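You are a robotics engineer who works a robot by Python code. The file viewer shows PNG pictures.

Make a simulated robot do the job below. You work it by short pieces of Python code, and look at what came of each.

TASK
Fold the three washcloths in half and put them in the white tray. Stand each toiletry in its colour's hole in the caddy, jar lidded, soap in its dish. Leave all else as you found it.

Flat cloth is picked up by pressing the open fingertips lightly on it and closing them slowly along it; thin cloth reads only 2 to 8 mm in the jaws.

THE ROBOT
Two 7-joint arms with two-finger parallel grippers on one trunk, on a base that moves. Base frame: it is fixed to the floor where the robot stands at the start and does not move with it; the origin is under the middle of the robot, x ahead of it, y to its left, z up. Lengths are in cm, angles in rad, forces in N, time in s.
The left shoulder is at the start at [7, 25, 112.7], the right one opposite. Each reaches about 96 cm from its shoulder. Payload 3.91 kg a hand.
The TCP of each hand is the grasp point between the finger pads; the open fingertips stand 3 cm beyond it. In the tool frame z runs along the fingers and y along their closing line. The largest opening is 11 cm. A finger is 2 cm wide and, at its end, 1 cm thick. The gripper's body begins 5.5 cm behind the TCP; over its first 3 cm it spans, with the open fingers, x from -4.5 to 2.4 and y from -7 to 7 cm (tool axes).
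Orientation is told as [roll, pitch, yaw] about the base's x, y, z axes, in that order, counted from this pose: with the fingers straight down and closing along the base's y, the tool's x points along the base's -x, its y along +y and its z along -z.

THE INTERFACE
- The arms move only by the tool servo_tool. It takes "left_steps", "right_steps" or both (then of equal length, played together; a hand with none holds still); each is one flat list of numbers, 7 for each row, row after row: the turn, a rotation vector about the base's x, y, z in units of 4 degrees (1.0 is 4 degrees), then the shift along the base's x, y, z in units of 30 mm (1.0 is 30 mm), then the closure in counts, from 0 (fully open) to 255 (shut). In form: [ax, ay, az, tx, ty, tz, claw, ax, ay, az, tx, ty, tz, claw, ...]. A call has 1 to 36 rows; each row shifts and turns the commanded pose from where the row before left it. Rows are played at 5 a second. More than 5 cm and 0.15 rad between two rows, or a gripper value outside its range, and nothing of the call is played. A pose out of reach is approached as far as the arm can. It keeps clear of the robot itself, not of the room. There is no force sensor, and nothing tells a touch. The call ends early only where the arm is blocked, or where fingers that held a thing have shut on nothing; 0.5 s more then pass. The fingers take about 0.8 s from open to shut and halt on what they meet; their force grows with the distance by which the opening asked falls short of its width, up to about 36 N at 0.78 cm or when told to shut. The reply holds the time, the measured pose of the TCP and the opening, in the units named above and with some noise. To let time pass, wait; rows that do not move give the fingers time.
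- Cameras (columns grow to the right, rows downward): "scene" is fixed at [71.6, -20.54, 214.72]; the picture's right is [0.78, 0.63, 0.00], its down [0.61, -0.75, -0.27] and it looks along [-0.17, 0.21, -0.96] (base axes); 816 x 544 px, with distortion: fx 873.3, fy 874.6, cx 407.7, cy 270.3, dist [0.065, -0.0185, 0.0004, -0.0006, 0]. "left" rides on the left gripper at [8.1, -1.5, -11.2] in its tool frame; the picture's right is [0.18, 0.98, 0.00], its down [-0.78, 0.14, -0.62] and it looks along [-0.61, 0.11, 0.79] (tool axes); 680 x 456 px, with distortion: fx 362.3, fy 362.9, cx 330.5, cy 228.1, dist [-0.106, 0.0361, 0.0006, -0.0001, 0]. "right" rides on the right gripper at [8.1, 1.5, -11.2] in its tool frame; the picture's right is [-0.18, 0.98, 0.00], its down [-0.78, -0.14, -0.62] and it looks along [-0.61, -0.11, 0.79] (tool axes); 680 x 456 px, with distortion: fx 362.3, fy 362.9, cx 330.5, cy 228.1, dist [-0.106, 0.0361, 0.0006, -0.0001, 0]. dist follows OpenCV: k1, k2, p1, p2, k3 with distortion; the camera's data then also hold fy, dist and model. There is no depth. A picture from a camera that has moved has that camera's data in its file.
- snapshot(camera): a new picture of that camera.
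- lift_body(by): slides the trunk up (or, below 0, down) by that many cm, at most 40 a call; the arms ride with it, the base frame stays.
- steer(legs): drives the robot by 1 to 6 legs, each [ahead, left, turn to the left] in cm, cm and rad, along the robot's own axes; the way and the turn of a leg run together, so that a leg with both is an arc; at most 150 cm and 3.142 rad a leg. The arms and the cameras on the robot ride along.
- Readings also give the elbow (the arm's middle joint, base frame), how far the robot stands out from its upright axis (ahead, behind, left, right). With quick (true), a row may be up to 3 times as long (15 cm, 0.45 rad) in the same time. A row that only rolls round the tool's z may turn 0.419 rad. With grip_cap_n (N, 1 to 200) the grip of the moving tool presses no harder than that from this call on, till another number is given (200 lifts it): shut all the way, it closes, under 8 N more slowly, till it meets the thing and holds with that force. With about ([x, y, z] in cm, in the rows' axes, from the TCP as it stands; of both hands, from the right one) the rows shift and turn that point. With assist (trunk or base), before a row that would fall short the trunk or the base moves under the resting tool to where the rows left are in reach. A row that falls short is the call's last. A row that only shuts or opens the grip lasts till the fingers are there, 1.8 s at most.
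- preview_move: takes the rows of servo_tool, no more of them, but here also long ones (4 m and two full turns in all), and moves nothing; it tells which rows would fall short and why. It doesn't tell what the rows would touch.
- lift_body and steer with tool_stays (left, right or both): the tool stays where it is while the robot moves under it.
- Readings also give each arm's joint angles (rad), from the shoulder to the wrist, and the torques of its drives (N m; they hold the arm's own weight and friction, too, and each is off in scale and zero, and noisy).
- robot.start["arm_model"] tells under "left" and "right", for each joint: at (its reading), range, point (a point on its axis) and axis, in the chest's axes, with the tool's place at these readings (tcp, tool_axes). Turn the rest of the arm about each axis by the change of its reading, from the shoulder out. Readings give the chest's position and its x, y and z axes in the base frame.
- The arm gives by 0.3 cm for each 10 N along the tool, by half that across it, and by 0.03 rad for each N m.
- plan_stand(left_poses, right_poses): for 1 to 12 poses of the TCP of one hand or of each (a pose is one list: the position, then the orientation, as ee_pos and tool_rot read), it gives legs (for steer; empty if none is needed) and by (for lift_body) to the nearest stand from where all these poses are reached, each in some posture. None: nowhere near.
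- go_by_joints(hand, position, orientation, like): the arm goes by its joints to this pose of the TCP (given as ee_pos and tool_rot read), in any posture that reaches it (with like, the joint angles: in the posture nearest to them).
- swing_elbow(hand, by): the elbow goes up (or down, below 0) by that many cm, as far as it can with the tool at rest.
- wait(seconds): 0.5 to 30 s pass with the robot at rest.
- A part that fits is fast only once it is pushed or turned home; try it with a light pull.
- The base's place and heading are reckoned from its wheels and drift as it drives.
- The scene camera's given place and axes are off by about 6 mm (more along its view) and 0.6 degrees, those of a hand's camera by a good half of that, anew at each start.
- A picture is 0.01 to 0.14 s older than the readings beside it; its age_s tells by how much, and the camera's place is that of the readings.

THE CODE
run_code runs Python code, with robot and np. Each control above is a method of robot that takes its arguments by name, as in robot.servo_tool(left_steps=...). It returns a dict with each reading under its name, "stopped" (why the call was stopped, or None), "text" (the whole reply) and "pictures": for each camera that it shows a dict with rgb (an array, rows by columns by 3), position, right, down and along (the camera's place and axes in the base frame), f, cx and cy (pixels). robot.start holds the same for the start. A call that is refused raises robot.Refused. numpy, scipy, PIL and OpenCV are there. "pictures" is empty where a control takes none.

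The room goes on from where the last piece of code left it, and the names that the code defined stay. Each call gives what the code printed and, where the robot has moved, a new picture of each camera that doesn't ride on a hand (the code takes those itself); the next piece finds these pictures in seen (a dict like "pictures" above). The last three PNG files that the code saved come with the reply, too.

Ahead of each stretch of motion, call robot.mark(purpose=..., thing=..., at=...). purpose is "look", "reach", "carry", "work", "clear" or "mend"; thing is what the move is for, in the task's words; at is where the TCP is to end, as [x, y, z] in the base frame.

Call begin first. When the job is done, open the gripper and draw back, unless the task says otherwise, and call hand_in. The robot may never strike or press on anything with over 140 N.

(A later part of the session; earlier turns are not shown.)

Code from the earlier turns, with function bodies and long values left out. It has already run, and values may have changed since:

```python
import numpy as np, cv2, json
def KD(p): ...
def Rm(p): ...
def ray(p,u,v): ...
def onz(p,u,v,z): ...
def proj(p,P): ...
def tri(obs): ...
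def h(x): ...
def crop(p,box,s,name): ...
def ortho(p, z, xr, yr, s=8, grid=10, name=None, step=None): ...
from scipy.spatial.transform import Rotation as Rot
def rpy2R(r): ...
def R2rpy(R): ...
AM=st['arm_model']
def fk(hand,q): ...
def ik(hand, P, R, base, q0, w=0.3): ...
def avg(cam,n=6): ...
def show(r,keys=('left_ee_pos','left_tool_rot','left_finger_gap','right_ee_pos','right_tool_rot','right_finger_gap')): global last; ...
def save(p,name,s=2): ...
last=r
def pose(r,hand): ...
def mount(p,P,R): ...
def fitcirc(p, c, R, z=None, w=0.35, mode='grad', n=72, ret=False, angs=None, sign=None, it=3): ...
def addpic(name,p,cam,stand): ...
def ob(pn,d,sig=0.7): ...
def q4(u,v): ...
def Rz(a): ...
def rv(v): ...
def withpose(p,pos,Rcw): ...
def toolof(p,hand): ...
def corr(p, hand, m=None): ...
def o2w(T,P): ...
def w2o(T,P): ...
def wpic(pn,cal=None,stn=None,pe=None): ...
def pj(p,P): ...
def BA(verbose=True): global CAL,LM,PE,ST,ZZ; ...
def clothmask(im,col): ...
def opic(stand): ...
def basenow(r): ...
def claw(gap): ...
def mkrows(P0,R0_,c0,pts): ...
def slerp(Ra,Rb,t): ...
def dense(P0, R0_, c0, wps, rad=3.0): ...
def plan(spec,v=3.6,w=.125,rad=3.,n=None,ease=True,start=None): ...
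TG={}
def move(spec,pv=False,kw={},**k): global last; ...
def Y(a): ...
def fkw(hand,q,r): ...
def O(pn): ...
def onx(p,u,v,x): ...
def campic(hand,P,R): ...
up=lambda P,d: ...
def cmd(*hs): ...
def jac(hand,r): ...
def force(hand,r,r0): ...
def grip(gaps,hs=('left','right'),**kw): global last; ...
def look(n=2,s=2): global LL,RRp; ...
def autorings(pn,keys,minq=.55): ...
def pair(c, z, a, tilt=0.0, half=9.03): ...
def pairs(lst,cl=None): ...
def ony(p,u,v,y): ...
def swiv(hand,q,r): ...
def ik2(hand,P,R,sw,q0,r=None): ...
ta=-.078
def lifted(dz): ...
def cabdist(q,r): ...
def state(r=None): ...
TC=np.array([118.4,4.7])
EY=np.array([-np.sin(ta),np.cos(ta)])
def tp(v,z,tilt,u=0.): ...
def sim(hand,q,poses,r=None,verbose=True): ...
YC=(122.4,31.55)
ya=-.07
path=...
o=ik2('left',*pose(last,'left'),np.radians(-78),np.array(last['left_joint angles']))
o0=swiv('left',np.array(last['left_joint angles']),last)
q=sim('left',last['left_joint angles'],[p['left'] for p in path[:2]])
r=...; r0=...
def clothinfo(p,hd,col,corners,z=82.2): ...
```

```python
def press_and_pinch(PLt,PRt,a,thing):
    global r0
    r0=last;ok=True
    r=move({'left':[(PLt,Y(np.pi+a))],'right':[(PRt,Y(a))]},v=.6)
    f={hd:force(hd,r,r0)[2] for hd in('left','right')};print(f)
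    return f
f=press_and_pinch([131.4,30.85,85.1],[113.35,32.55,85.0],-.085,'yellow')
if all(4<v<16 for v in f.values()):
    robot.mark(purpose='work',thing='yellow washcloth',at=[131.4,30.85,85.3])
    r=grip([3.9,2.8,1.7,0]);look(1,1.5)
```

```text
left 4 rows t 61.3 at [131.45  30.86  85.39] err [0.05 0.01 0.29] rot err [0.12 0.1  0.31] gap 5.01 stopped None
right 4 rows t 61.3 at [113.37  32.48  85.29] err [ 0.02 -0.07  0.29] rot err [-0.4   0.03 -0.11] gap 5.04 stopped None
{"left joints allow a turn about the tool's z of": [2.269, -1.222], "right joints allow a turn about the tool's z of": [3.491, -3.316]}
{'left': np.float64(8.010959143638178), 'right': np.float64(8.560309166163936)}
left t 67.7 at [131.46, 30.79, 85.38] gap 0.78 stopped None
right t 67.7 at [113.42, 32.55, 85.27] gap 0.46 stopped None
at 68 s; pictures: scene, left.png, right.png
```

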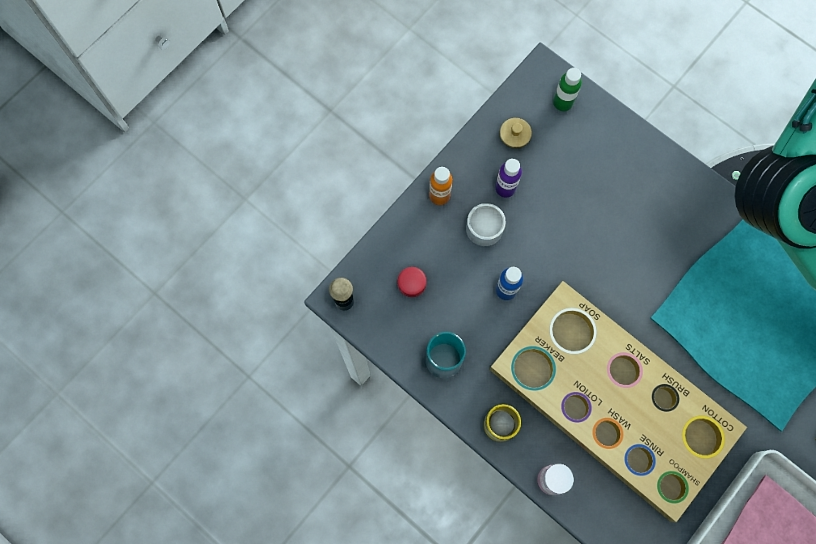

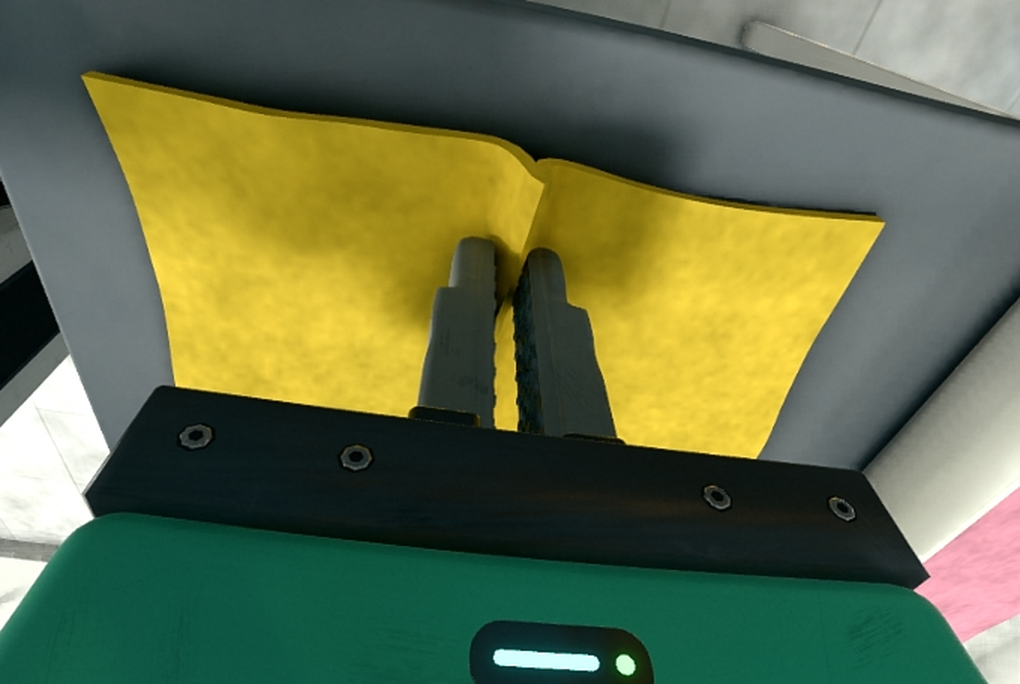

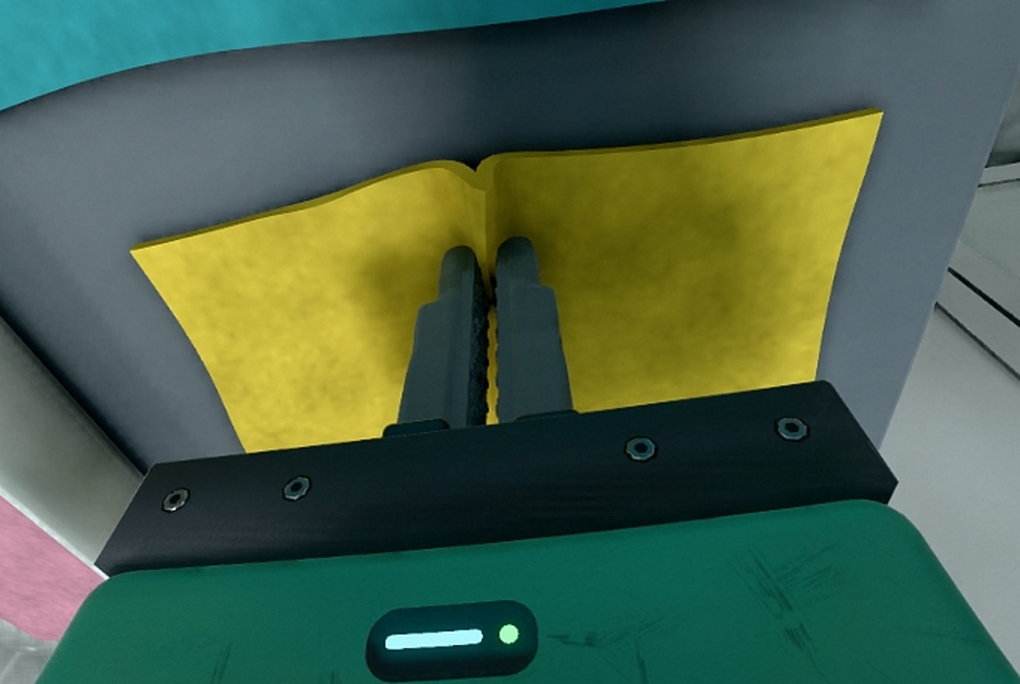

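```python
ya=-.093;YC=(122.38,31.7);hf=9.06
def tp(v,z,tilt,u=0.): return pair(TC+v*EY+u*np.array([np.cos(ta),np.sin(ta)]),z,ta,tilt,hf)
lift=[pair(YC,86,ya,0.02,hf),pair(YC,95,ya,.22,hf),pair((121.8,26),100.3,ya,.3,hf)]
carry=[tp(3,100.3,.3),tp(-6.3,96,.3)]
q=sim('left',last['left_joint angles'],[p['left'] for p in lift+carry])
r=move(pairs(lift+carry),pv=True,v=[1.3,1.8,2,2.4,2],start=cmd('left','right'))
if 'every row' in r['text']:
    r=move(pairs(lift),v=[1.3,1.8,2],start=cmd('left','right'));state()
    if all(.25<r[k+'_finger_gap']<.8 for k in('left','right')):
        robot.mark(purpose='carry',thing='yellow washcloth',at=[128,10.3,87.4])
        r=move(pairs(carry),v=[2.4,2],start=cmd('left','right'));state()
    look();
```

```text
left [131.41  30.92  89.  ] q [-0.23  0.25  0.01  2.01  0.24 -1.75 -1.46] sw -69 elbow [138.41  67.25 102.39] cab 17.5
left [131.46  31.51  97.93] q [-0.29  0.26  0.07  2.29  0.26 -1.78 -1.44] sw -69 elbow [139.21  69.36 103.  ] cab 16.9
left [130.9   26.04 103.17] q [-0.11  0.27  0.07  2.28  0.28 -1.87 -1.43] sw -71 elbow [138.88  62.43 102.1 ] cab 16.7
left [127.74   7.87 103.17] q [ 0.34  0.22 -0.06  1.77  0.22 -1.8  -1.44] sw -76 elbow [135.12  45.75 104.51] cab 16.9
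left [127.01  -1.4   98.87] q [ 0.52  0.19 -0.1   1.38  0.2  -1.58 -1.48] sw -77 elbow [133.11  39.56 107.53] cab 19.5
26 rows every row is in reach
left 13 rows t 70.8 at [131.03  26.06 103.18] err [0.13 0.02 0.01] rot err [ 0.27 -0.14  0.14] gap 0.41 stopped None
right 13 rows t 70.8 at [112.93  27.71 103.28] err [ 0.07 -0.01  0.11] rot err [ 0.11 -0.01 -0.17] gap 0.44 stopped None
{"left joints allow a turn about the tool's z of": [2.443, -1.222], "right joints allow a turn about the tool's z of": [3.491, -3.491]}
qL [-0.11  0.26  0.07  2.3   0.27 -1.89 -1.44] elbow [138.5, 62.61, 101.91] swivel -72 cab 17.0 | qR [ 1.49 -0.11 -2.01  1.77  1.1  -1.29  0.45] [80.0, 26.89, 136.41] chest [104.02, 70.55, 140.53] [104.16, 70.85, -1.677]
left 15 rows t 74.3 at [127.04  -1.47  98.82] err [ 0.03 -0.07 -0.05] rot err [ 0.   -0.   -0.15] gap 0.41 stopped None
right 15 rows t 74.3 at [108.96  -0.01  98.85] err [ 0.01 -0.02 -0.02] rot err [-0.01 -0.17 -0.52] gap 0.44 stopped None
{"left joints allow a turn about the tool's z of": [1.92, -2.094], "right joints allow a turn about the tool's z of": [3.491, -2.443]}
qL [ 0.51  0.19 -0.09  1.41  0.19 -1.59 -1.49] elbow [133.0, 39.89, 107.2] swivel -77 cab 22.4 | qR [ 1.35 -0.17 -1.94  0.84  1.32 -1.03 -0.41] [82.91, 27.99, 131.3] chest [103.95, 70.33, 140.63] [104.16, 70.85, -1.679]
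at 74 s; pictures: scene, left.png, right.png
```

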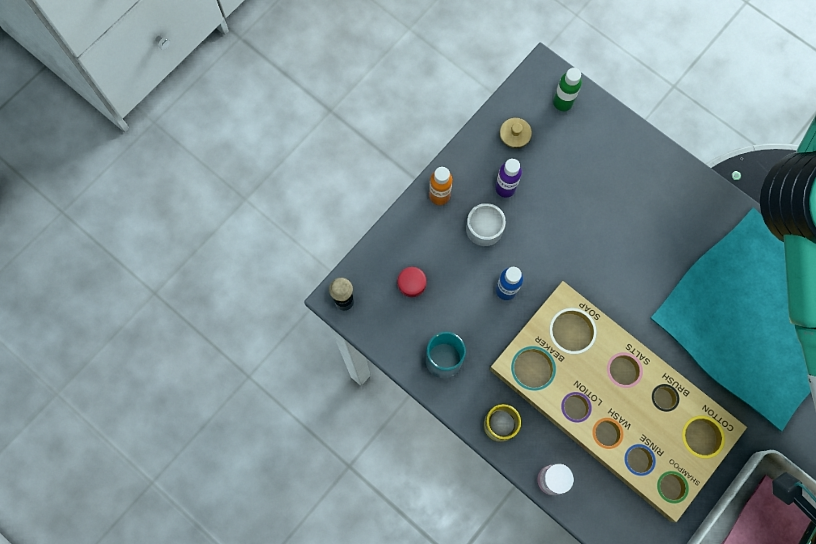

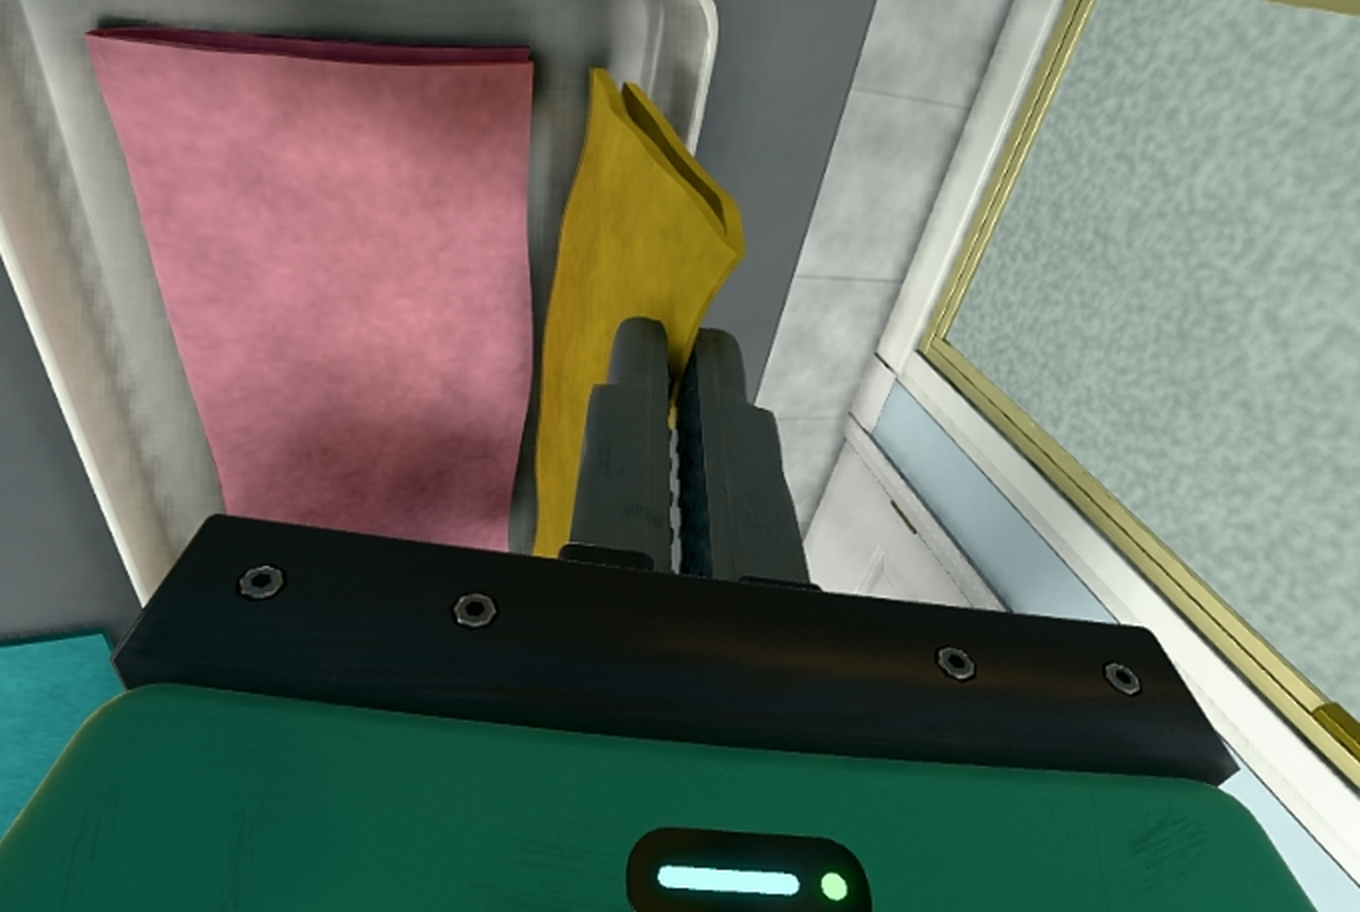

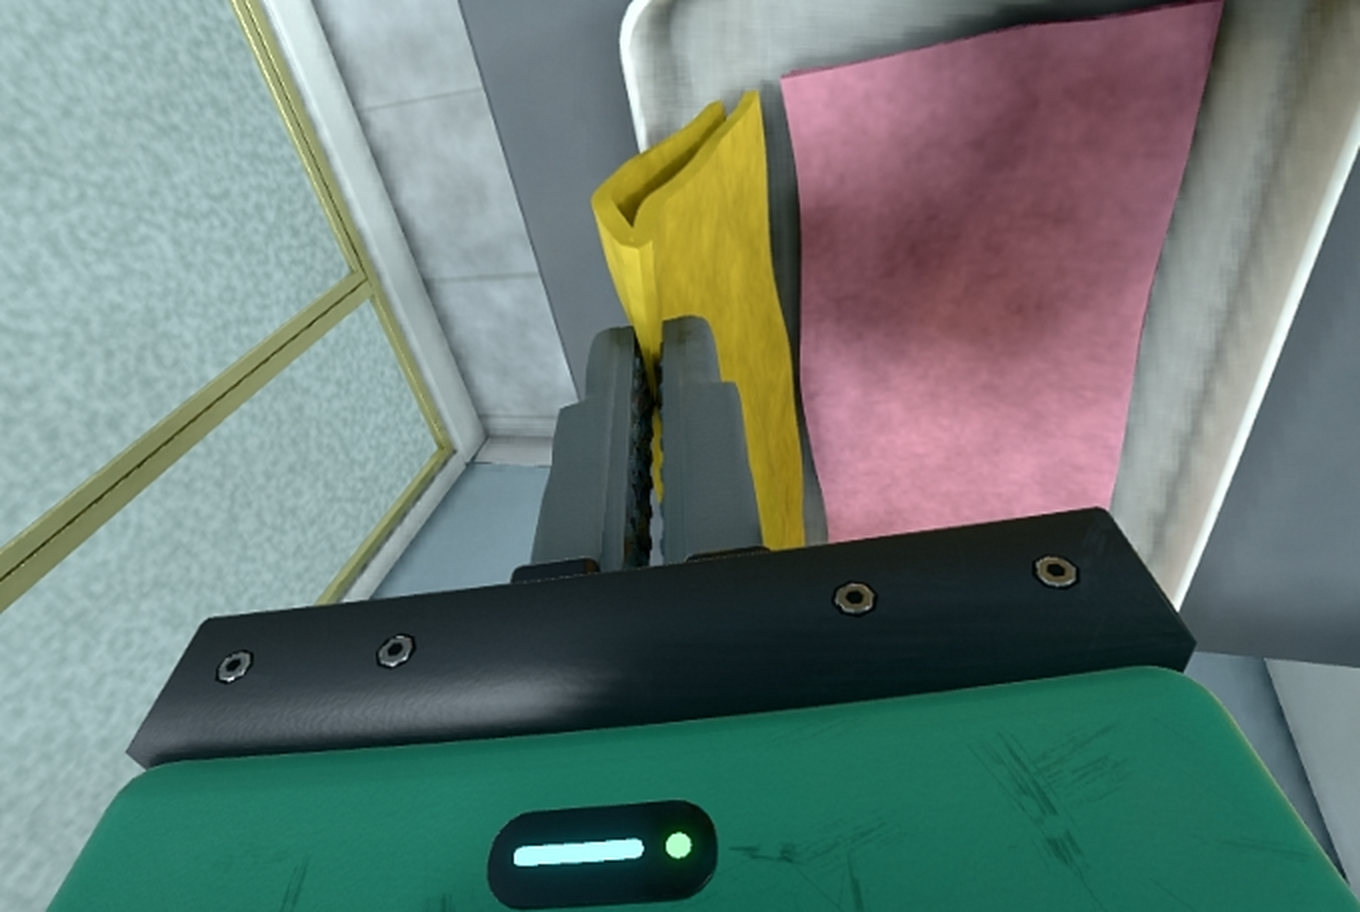

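```python
spec=pairs([tp(-4.5,94.3,.3),tp(0.3,89.8,.32),tp(5.3,84.6,.35)])
r=move(spec,v=1.3,start=cmd('left','right'));state();look(1,1.5);
```

```text
left 14 rows t 81.3 at [127.99  10.27  87.44] err [ 0.06 -0.03  0.02] rot err [0.06 0.05 0.08] gap 0.41 stopped None
right 14 rows t 81.3 at [109.91  11.7   87.38] err [ 0.05 -0.02 -0.04] rot err [ 0.18  0.1  -0.11] gap 0.44 stopped None
{"left joints allow a turn about the tool's z of": [3.142, -1.222], "right joints allow a turn about the tool's z of": [3.665, -3.142]}
qL [ 0.13  0.2  -0.07  1.6   0.17 -1.37 -1.46] elbow [134.92, 53.41, 102.01] swivel -75 cab 20.1 | qR [ 1.23 -0.15 -2.13  1.1   1.03 -0.94  0.03] [81.8, 29.4, 126.39] chest [103.98, 70.47, 140.61] [104.16, 70.85, -1.679]
at 81 s; pictures: scene, left.png, right.png
```

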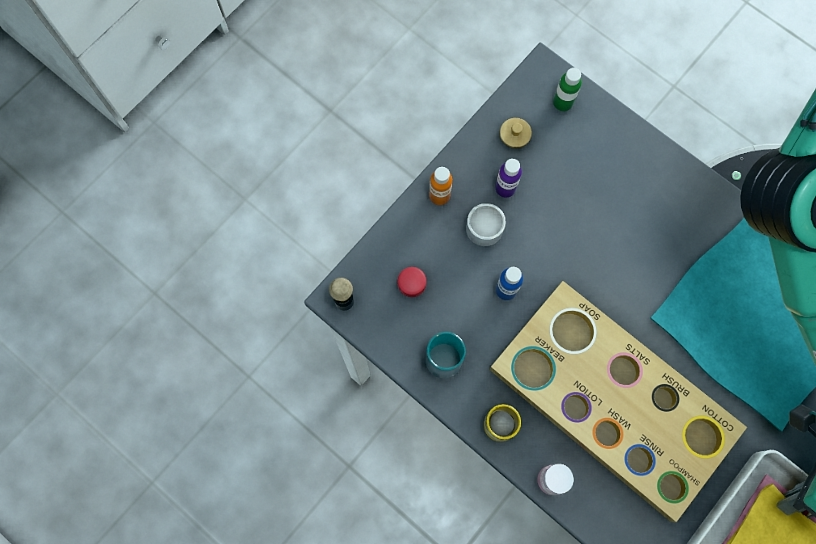

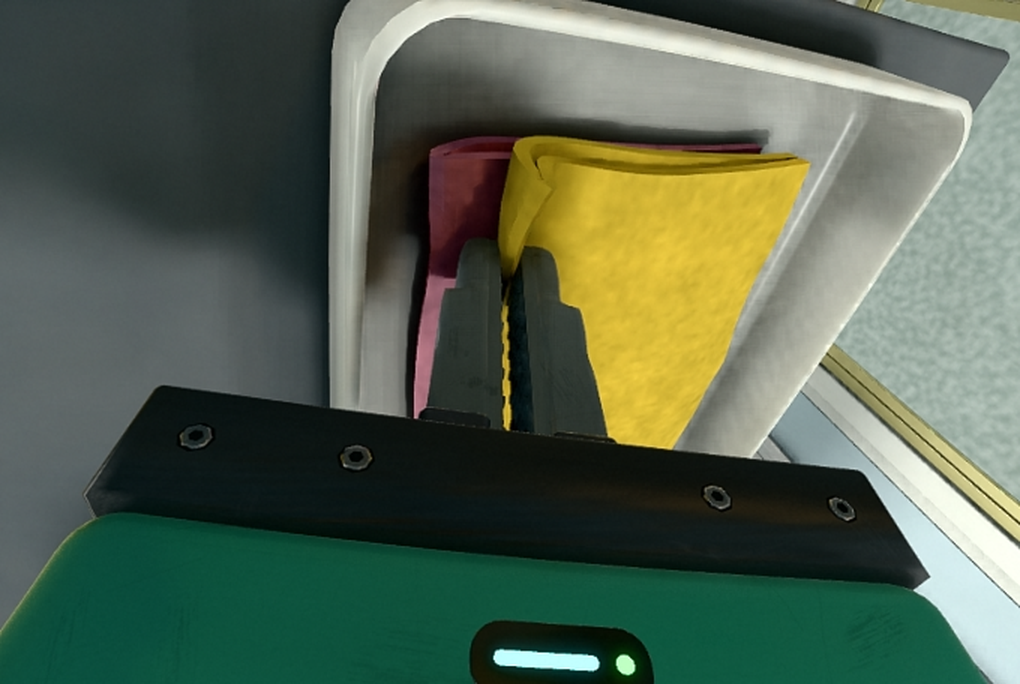

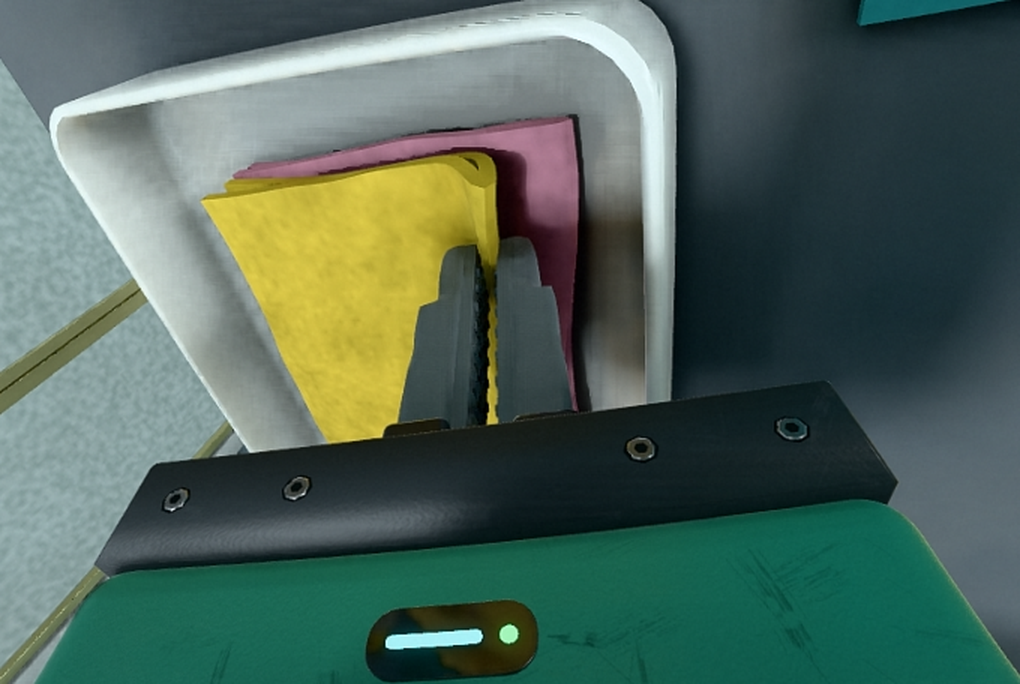

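```python
xr,yr,s=(75,115),(15,55),16
ms=[]
for pn in('L6','R6'):
    im=ortho(O(pn),82.2,xr,yr,s,grid=0);hs=cv2.cvtColor(im,cv2.COLOR_RGB2HSV).astype(int)
    ms.append((hs[...,0]>82)&(hs[...,0]<101)&(hs[...,1]>125)&(hs[...,2]>50))
m=cv2.morphologyEx((ms[0]|ms[1]).astype('u1'),cv2.MORPH_OPEN,np.ones((7,7)))>0;yy,xx=np.nonzero(m);X=xr[0]+xx/s;Yy=yr[1]-yy/s
for x in(85.3,94.3,103.3):k=abs(X-x)<.2;print(x,Yy[k].min(),Yy[k].max(),(Yy[k].min()+Yy[k].max())/2)
for y in(28,38):k=abs(Yy-y)<.3;print(y,X[k].min(),X[k].max(),(X[k].min()+X[k].max())/2)
robot.mark(purpose='clear',thing='yellow washcloth',at=[128,13,95])
r=grip([2.0])
r=move(pairs([tp(5.5,88.2,.33),tp(7.5,92.5,.18,-1.5)],[claw(2),claw(5)]),v=[1.5,2.5],start=cmd('left','right'));L10,R10=look(1,1.5)
TEC=(94.3,33.4);tea=-.125
path=[pair((97,31),90,tea,0.02),pair(TEC,83.6,tea)]
for hd in('left','right'):sim(hd,last[hd+'_joint angles'],[p[hd] for p in path+[pair(TEC,82,tea),pair(TEC,95,tea,.22),pair((98,27),100.3,tea,.3),tp(3,100.8,.3),tp(-6.3,96.7,.3)]])
move(pairs(path),pv=True,v=[3.6,1.8]);
```

```text
85.3 22.1875 47.8125 35.0
94.3 20.3125 46.125 33.21875
103.3 19.8125 45.0 32.40625
28 80.6875 105.75 93.21875
38 81.75 106.3125 94.03125
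left t 86.5 at [128.0, 10.22, 87.41] gap 2.02 stopped None
right t 86.5 at [109.86, 11.69, 87.41] gap 2.05 stopped None
left 6 rows t 88.2 at [126.63  12.1   95.41] err [ 0.07 -0.02 -0.04] rot err [ 0.05 -0.12  0.2 ] gap 5.04 stopped None
right 6 rows t 88.2 at [108.51  13.54  95.45] err [ 0.01  0.   -0.  ] rot err [ 0.01  0.11 -0.11] gap 4.97 stopped None
{"left joints allow a turn about the tool's z of": [2.269, -1.396], "right joints allow a turn about the tool's z of": [3.665, -2.967]}
left [105.97  29.93  93.  ] q [-0.01 -0.06 -0.47  1.92 -0.07 -1.92 -1.15] sw -94 elbow [124.64  60.3  100.73] cab 20.8
left [103.26  32.27  86.6 ] q [-0.07 -0.08 -0.51  1.78 -0.1  -1.75 -1.1 ] sw -98 elbow [124.07  62.56 100.79] cab 27.5
left [103.26  32.27  85.  ] q [-0.07 -0.07 -0.51  1.74 -0.1  -1.71 -1.1 ] sw -98 elbow [124.23  62.66 100.78] cab 27.5
left [103.34  32.92  97.93] q [-0.09 -0.06 -0.61  2.1  -0.23 -1.87 -1.08] sw -97 elbow [124.59  63.44 100.78] cab 27.5
left [107.07  26.75 103.17] q [ 0.05 -0.04 -0.5   2.15 -0.16 -1.94 -1.17] sw -91 elbow [125.11  57.86 100.82] cab 27.5
left [127.74   7.87 103.67] q [ 0.34  0.2  -0.04  1.79  0.2  -1.82 -1.46] sw -78 elbow [134.27  45.54 104.3 ] cab 20.2
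left [127.01  -1.4   99.57] q [ 0.52  0.17 -0.08  1.4   0.18 -1.61 -1.5 ] sw -78 elbow [132.51  39.4  107.34] cab 20.4
right [88.05 32.19 93.  ] q [ 1.38  0.49 -2.21  1.98  1.03 -1.01  0.17] sw 19 elbow [ 57.38  33.36 132.7 ] cab 99
right [85.34 34.53 86.6 ] q [ 1.27  0.51 -2.27  1.9   0.92 -0.92  0.16] sw 22 elbow [ 56.54  35.07 128.91] cab 99
right [85.34 34.53 85.  ] q [ 1.24  0.5  -2.28  1.86  0.91 -0.9   0.16] sw 22 elbow [ 57.01  35.15 127.87] cab 99
right [85.42 35.18 97.93] q [ 1.42  0.6  -2.23  2.24  0.72 -1.17  0.38] sw 17 elbow [ 53.61  35.71 134.22] cab 99
right [ 89.15  29.01 103.17] q [ 1.52  0.51 -2.13  2.18  0.86 -1.22  0.35] sw 17 elbow [ 56.68  32.99 137.75] cab 99
right [109.67   9.28 103.67] q [ 1.46 -0.05 -1.94  1.31  1.23 -1.15 -0.09] sw 13 elbow [ 77.83  26.85 135.53] cab 99
right [108.95   0.01  99.57] q [ 1.34 -0.18 -1.92  0.82  1.32 -1.05 -0.44] sw 11 elbow [ 83.06  27.95 131.18] cab 99
13 rows every row is in reach
at 88 s; pictures: scene, left.png, right.png
```

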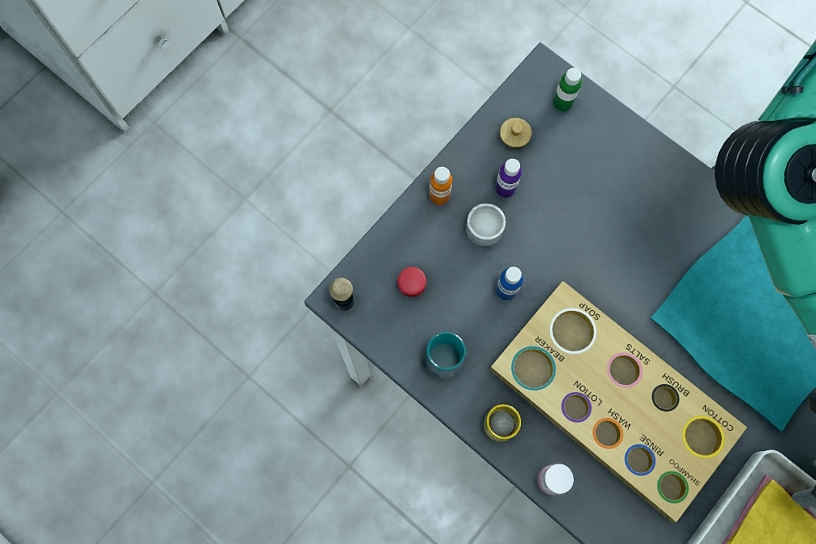

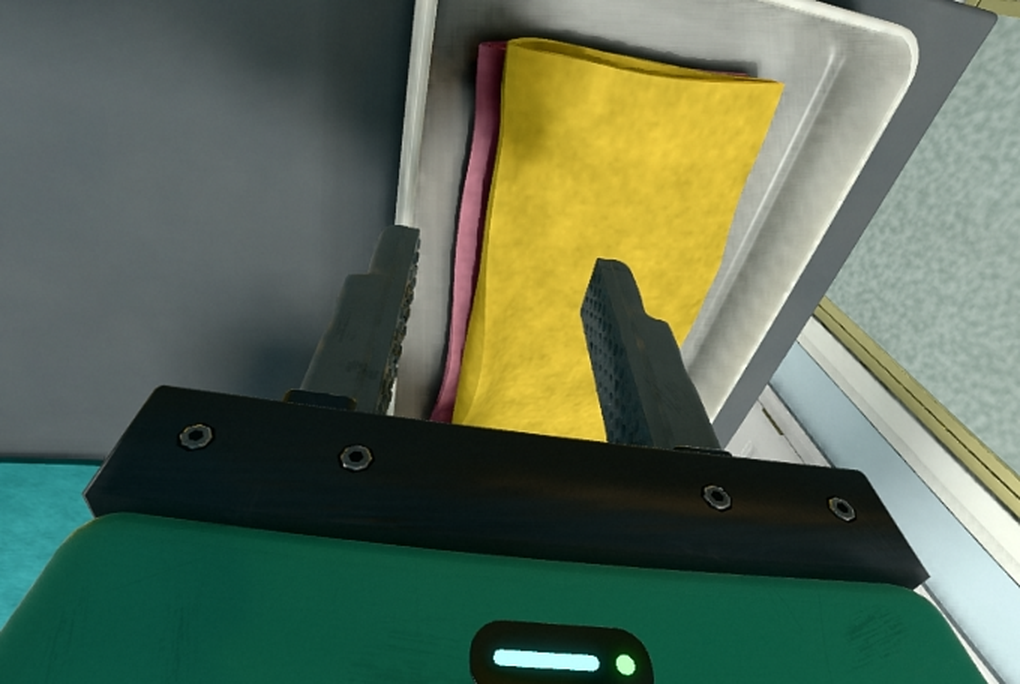

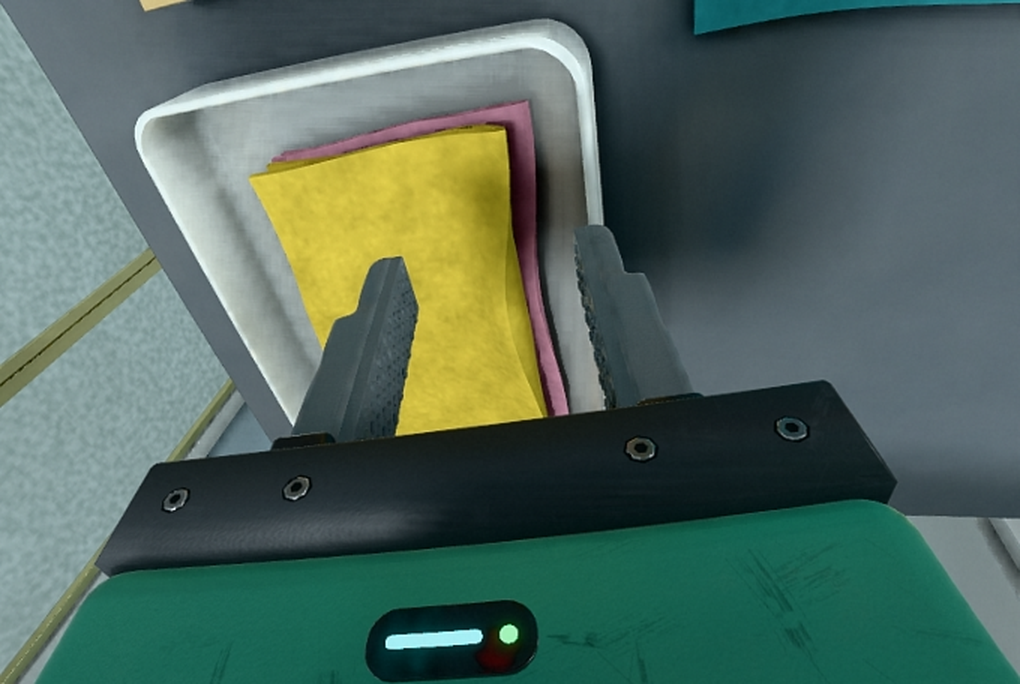

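```python
TEC=(93.7,33.75);tea=-.14
path=[pair((96.5,31),90,tea,0.02),pair(TEC,83.6,tea)]
robot.mark(purpose='reach',thing='teal washcloth',at=[102.6,32.5,85.3])
r=move(pairs(path),v=[3.6,1.8]);state();look();
```

```text
left 14 rows t 92.0 at [102.66  32.37  86.62] err [ 0.02 -0.12  0.02] rot err [ 0.07 -0.3  -0.21] gap 5.04 stopped None
right 14 rows t 92.0 at [84.73 34.93 86.63] err [-0.03 -0.08  0.03] rot err [-0.02 -0.11 -0.17] gap 4.97 stopped None
{"left joints allow a turn about the tool's z of": [3.316, -0.175], "right joints allow a turn about the tool's z of": [4.363, -3.316]}
qL [-0.07 -0.08 -0.52  1.77 -0.11 -1.76 -1.11] elbow [123.7, 62.7, 100.9] swivel -98 cab 27.7 | qR [ 1.22  0.56 -2.21  1.92  0.9  -0.97  0.14] [55.0, 36.91, 127.6] chest [103.73, 70.62, 140.62] [104.16, 70.85, -1.679]
at 92 s; pictures: scene, left.png, right.png
```

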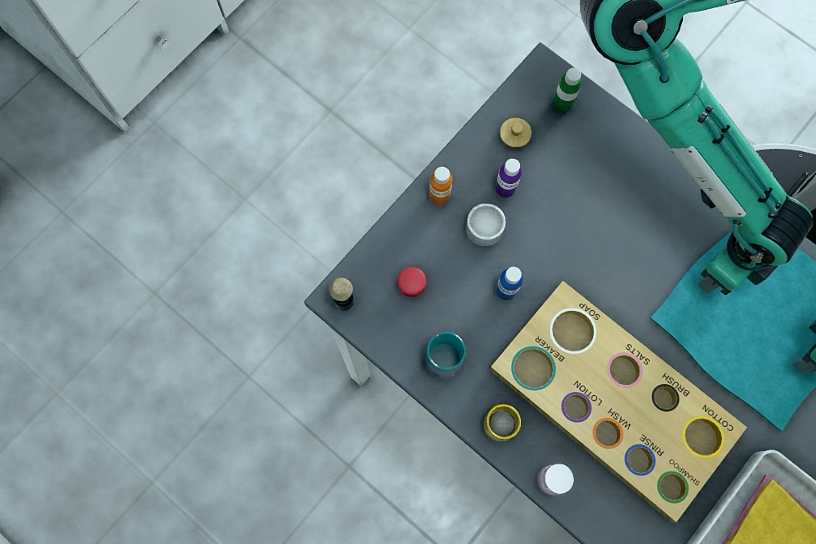

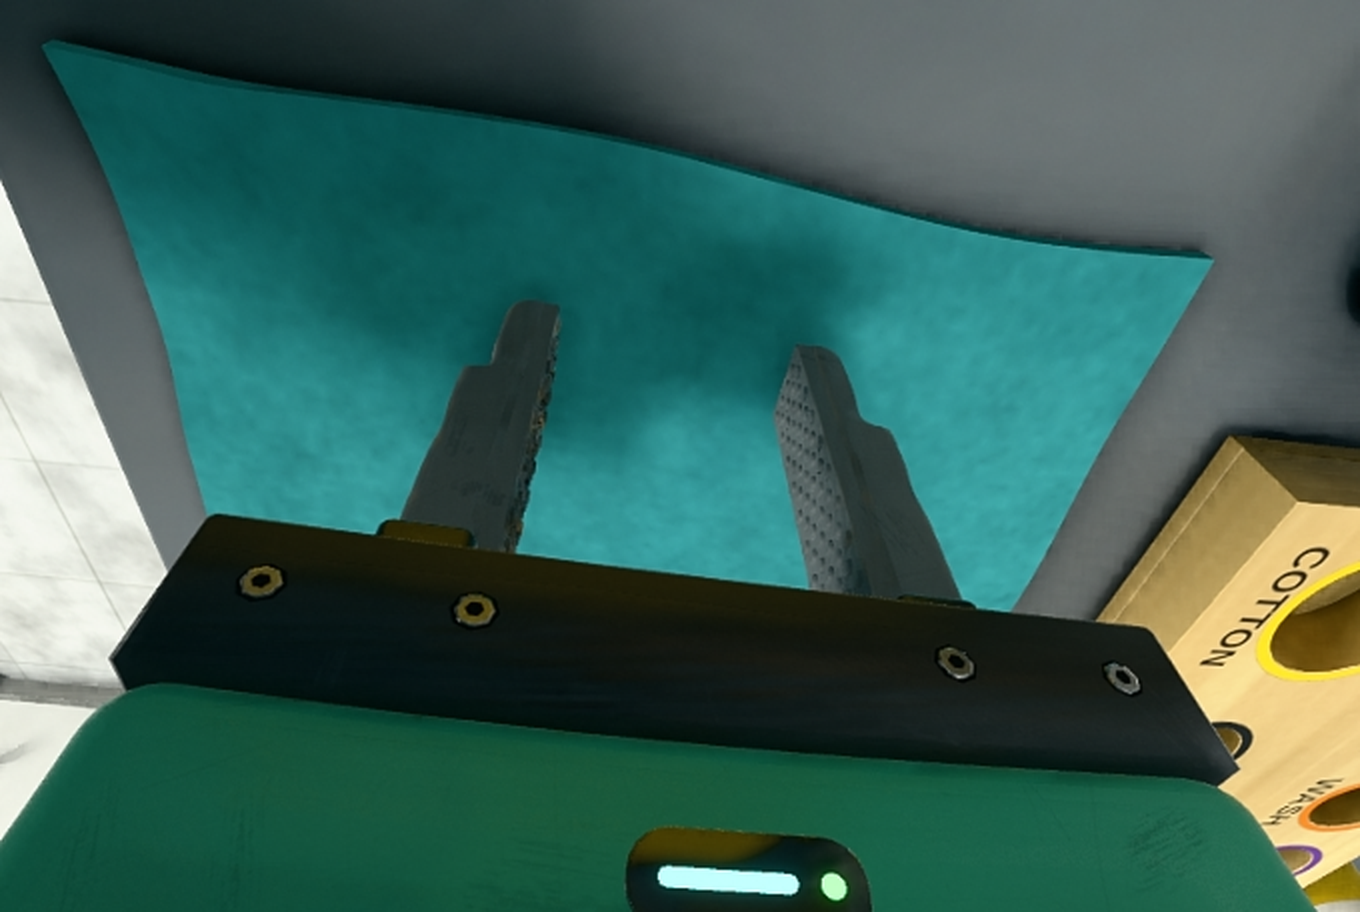

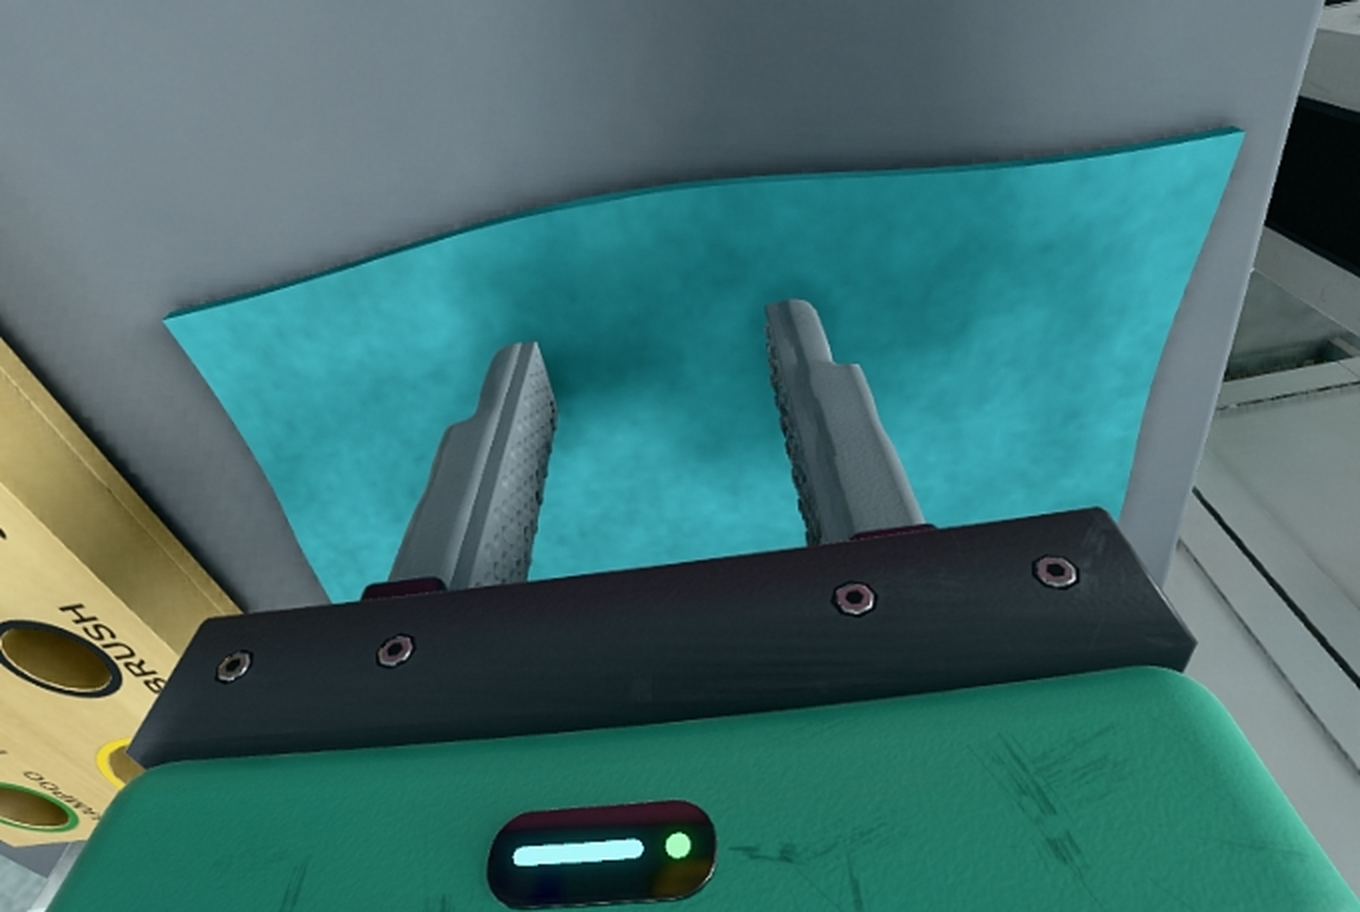

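```python
addpic('L11',LL,'left',2);addpic('R11',RRp,'right',2)
zl,yl=clothinfo(LL,'left','teal',[(42,46),(1215,261)])
zr,yr_=clothinfo(RRp,'right','teal',[(1245,132),(162,321)])
if abs(yl-32.45)<.7 and abs(yr_-35.05)<.7 and abs(zl-82.25)<.25 and abs(zr-82.15)<.25:
    f=press_and_pinch([102.7,yl+.07,(zl+82.3)/2+2.8],[84.75,yr_+.03,(zr+82.16)/2+2.84],-.145,'teal')
    if all(4<v<16 for v in f.values()):
        robot.mark(purpose='work',thing='teal washcloth',at=[102.7,32.5,85.3])
        r=grip([3.9,2.8,1.7,0]);look(1,1.5)
```

```text
left tcp [102.6   32.27  86.69] corners [108.66  44.81  82.2 ] [105.03  19.77  82.2 ] len 25.31 cloth z 82.23 edges 20.171126013359327 44.67112601335933 mid 32.42112601335933
right tcp [84.74 34.79 86.55] corners [83.96 48.22 82.2 ] [80.45 23.35 82.2 ] len 25.12 cloth z 82.12 edges 22.892312355663094 48.04231235566309 mid 35.4673123556631
left 5 rows t 93.3 at [102.74  32.51  85.26] err [0.04 0.02 0.19] rot err [0.04 0.28 0.14] gap 5.04 stopped None
right 5 rows t 93.3 at [84.81 35.4  85.24] err [ 0.06 -0.1   0.26] rot err [-0.11  0.02  0.23] gap 4.97 stopped None
{"left joints allow a turn about the tool's z of": [3.316, -0.175], "right joints allow a turn about the tool's z of": [4.363, -3.316]}
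{'left': np.float64(4.795534680565084), 'right': np.float64(8.146330979194026)}
left t 95.7 at [102.69, 32.53, 85.26] gap 0.46 stopped None
right t 95.7 at [84.9, 35.54, 85.21] gap 0.41 stopped None
at 96 s; pictures: scene, left.png, right.png
```

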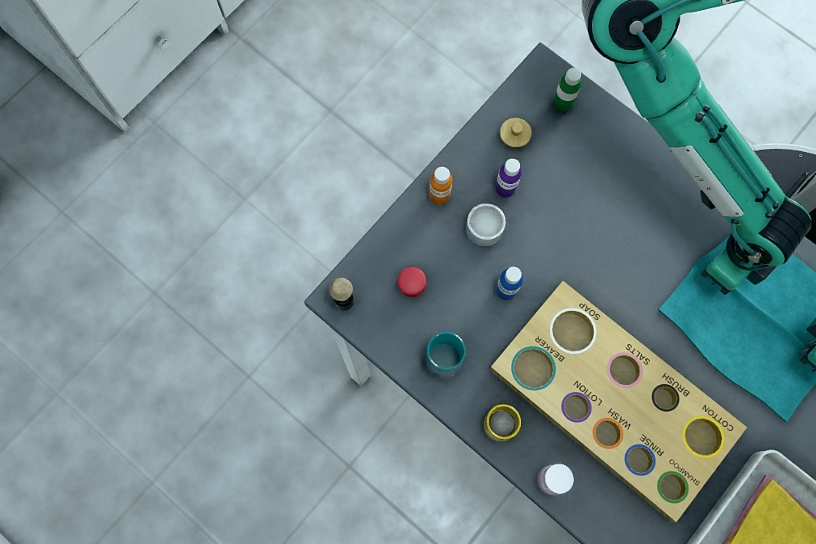

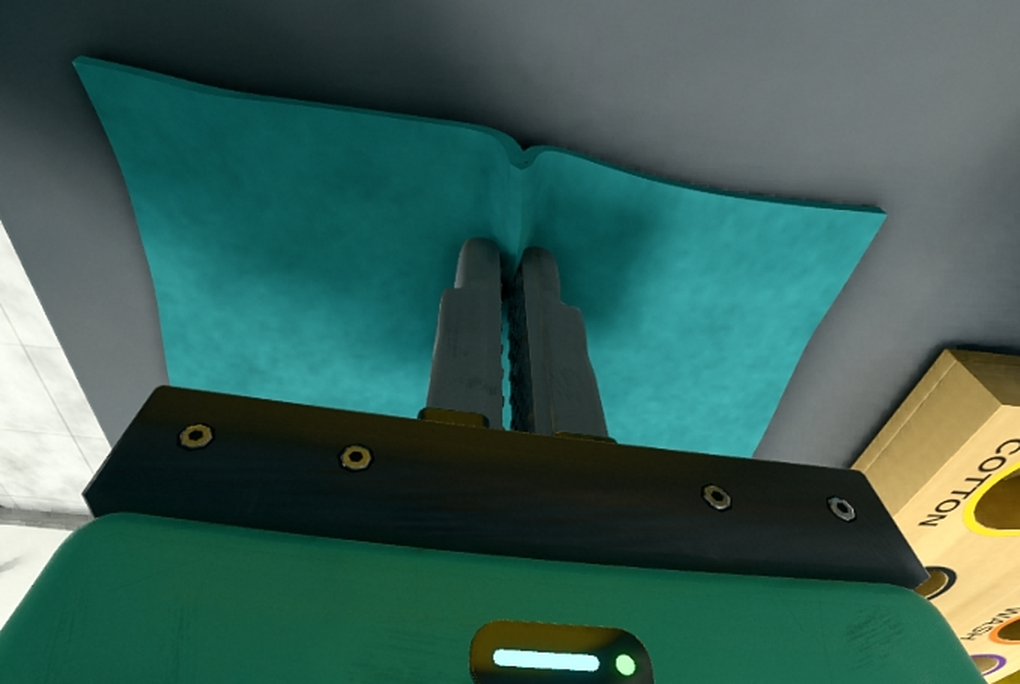

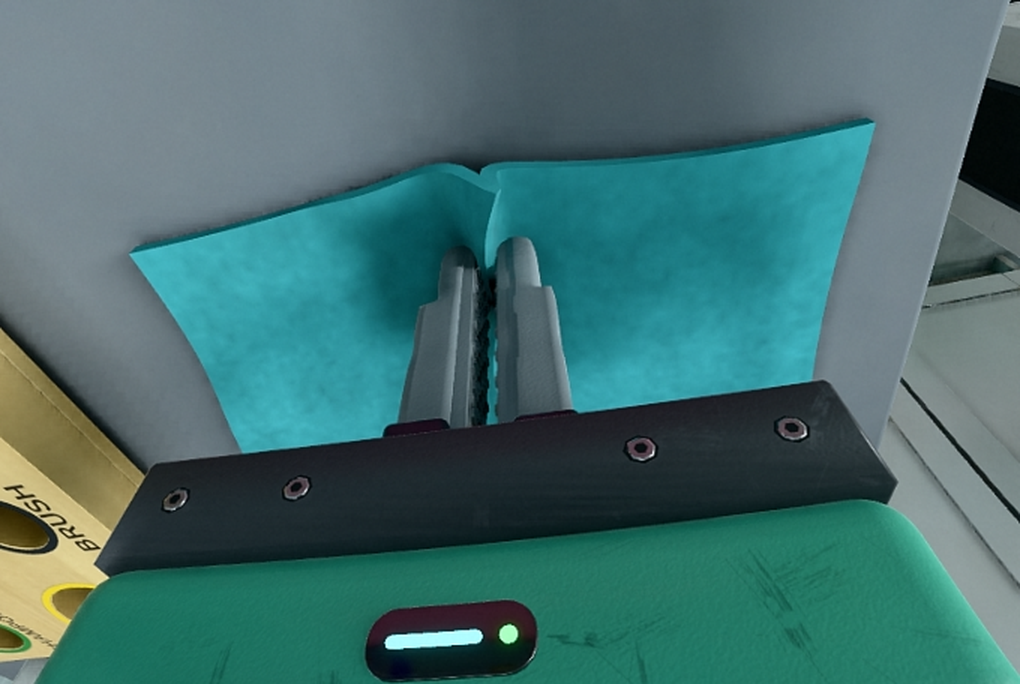

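```python
a_,b_=TG['left'][0],TG['right'][0];TEC=((a_+b_)/2)[:2];tea=np.arctan2(a_[1]-b_[1],a_[0]-b_[0]);hf=np.linalg.norm((a_-b_)[:2])/2-.04;print(TEC,tea,hf)
lift=[pair(TEC,86,tea,0.02,hf),pair(TEC,95,tea,.22,hf),pair((98.5,27.5),100.5,tea+.02,.3,hf)]
carry=[tp(3,100.8,.3),tp(-6.1,96.8,.3)]
r=move(pairs(lift+carry),pv=True,v=[1.3,1.8,2,2.4,2],start=cmd('left','right'))
if 'every row' in r['text']:
    r=move(pairs(lift),v=[1.3,1.8,2],start=cmd('left','right'));state()
    if all(.25<r[k+'_finger_gap']<.8 for k in('left','right')):
        robot.mark(purpose='carry',thing='teal washcloth',at=[128,10.6,88.2])
        r=move(pairs(carry),v=[2.4,2],start=cmd('left','right'));state()
    look(1,1.5);
```

```text
[93.72 33.99] -0.1659356075647665 9.059995279183582
31 rows every row is in reach
left 14 rows t 99.0 at [107.58  27.07 103.42] err [-0.01  0.01  0.05] rot err [-0.23  0.03 -0.15] gap 0.44 stopped None
right 14 rows t 99.0 at [ 89.72  29.72 103.36] err [ 0.05  0.03 -0.01] rot err [ 0.08 -0.24 -0.12] gap 0.41 stopped None
{"left joints allow a turn about the tool's z of": [3.665, -0.349], "right joints allow a turn about the tool's z of": [4.189, -3.665]}
qL [ 0.03 -0.03 -0.49  2.18 -0.15 -1.94 -1.2 ] elbow [125.5, 58.51, 100.69] swivel -91 cab 27.7 | qR [ 1.41  0.54 -2.    2.2   0.83 -1.33  0.32] [55.59, 34.3, 134.01] chest [103.75, 70.57, 140.56] [104.16, 70.85, -1.679]
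left 18 rows t 103.8 at [127.04  -1.12  99.6 ] err [ 0.01  0.08 -0.07] rot err [-0.11  0.01 -0.03] gap 0.44 stopped None
right 18 rows t 103.8 at [109.03   0.27  99.58] err [ 0.07  0.06 -0.09] rot err [-0.24 -0.15 -0.06] gap 0.41 stopped None
{"left joints allow a turn about the tool's z of": [1.92, -2.094], "right joints allow a turn about the tool's z of": [3.84, -2.443]}
qL [ 0.5   0.17 -0.07  1.44  0.18 -1.62 -1.5 ] elbow [132.48, 39.99, 107.0] swivel -78 cab 22.8 | qR [ 1.3  -0.14 -1.79  0.88  1.18 -1.11 -0.42] [81.81, 28.4, 129.61] chest [103.97, 70.35, 140.57] [104.16, 70.85, -1.679]
at 104 s; pictures: scene, left.png, right.png
```

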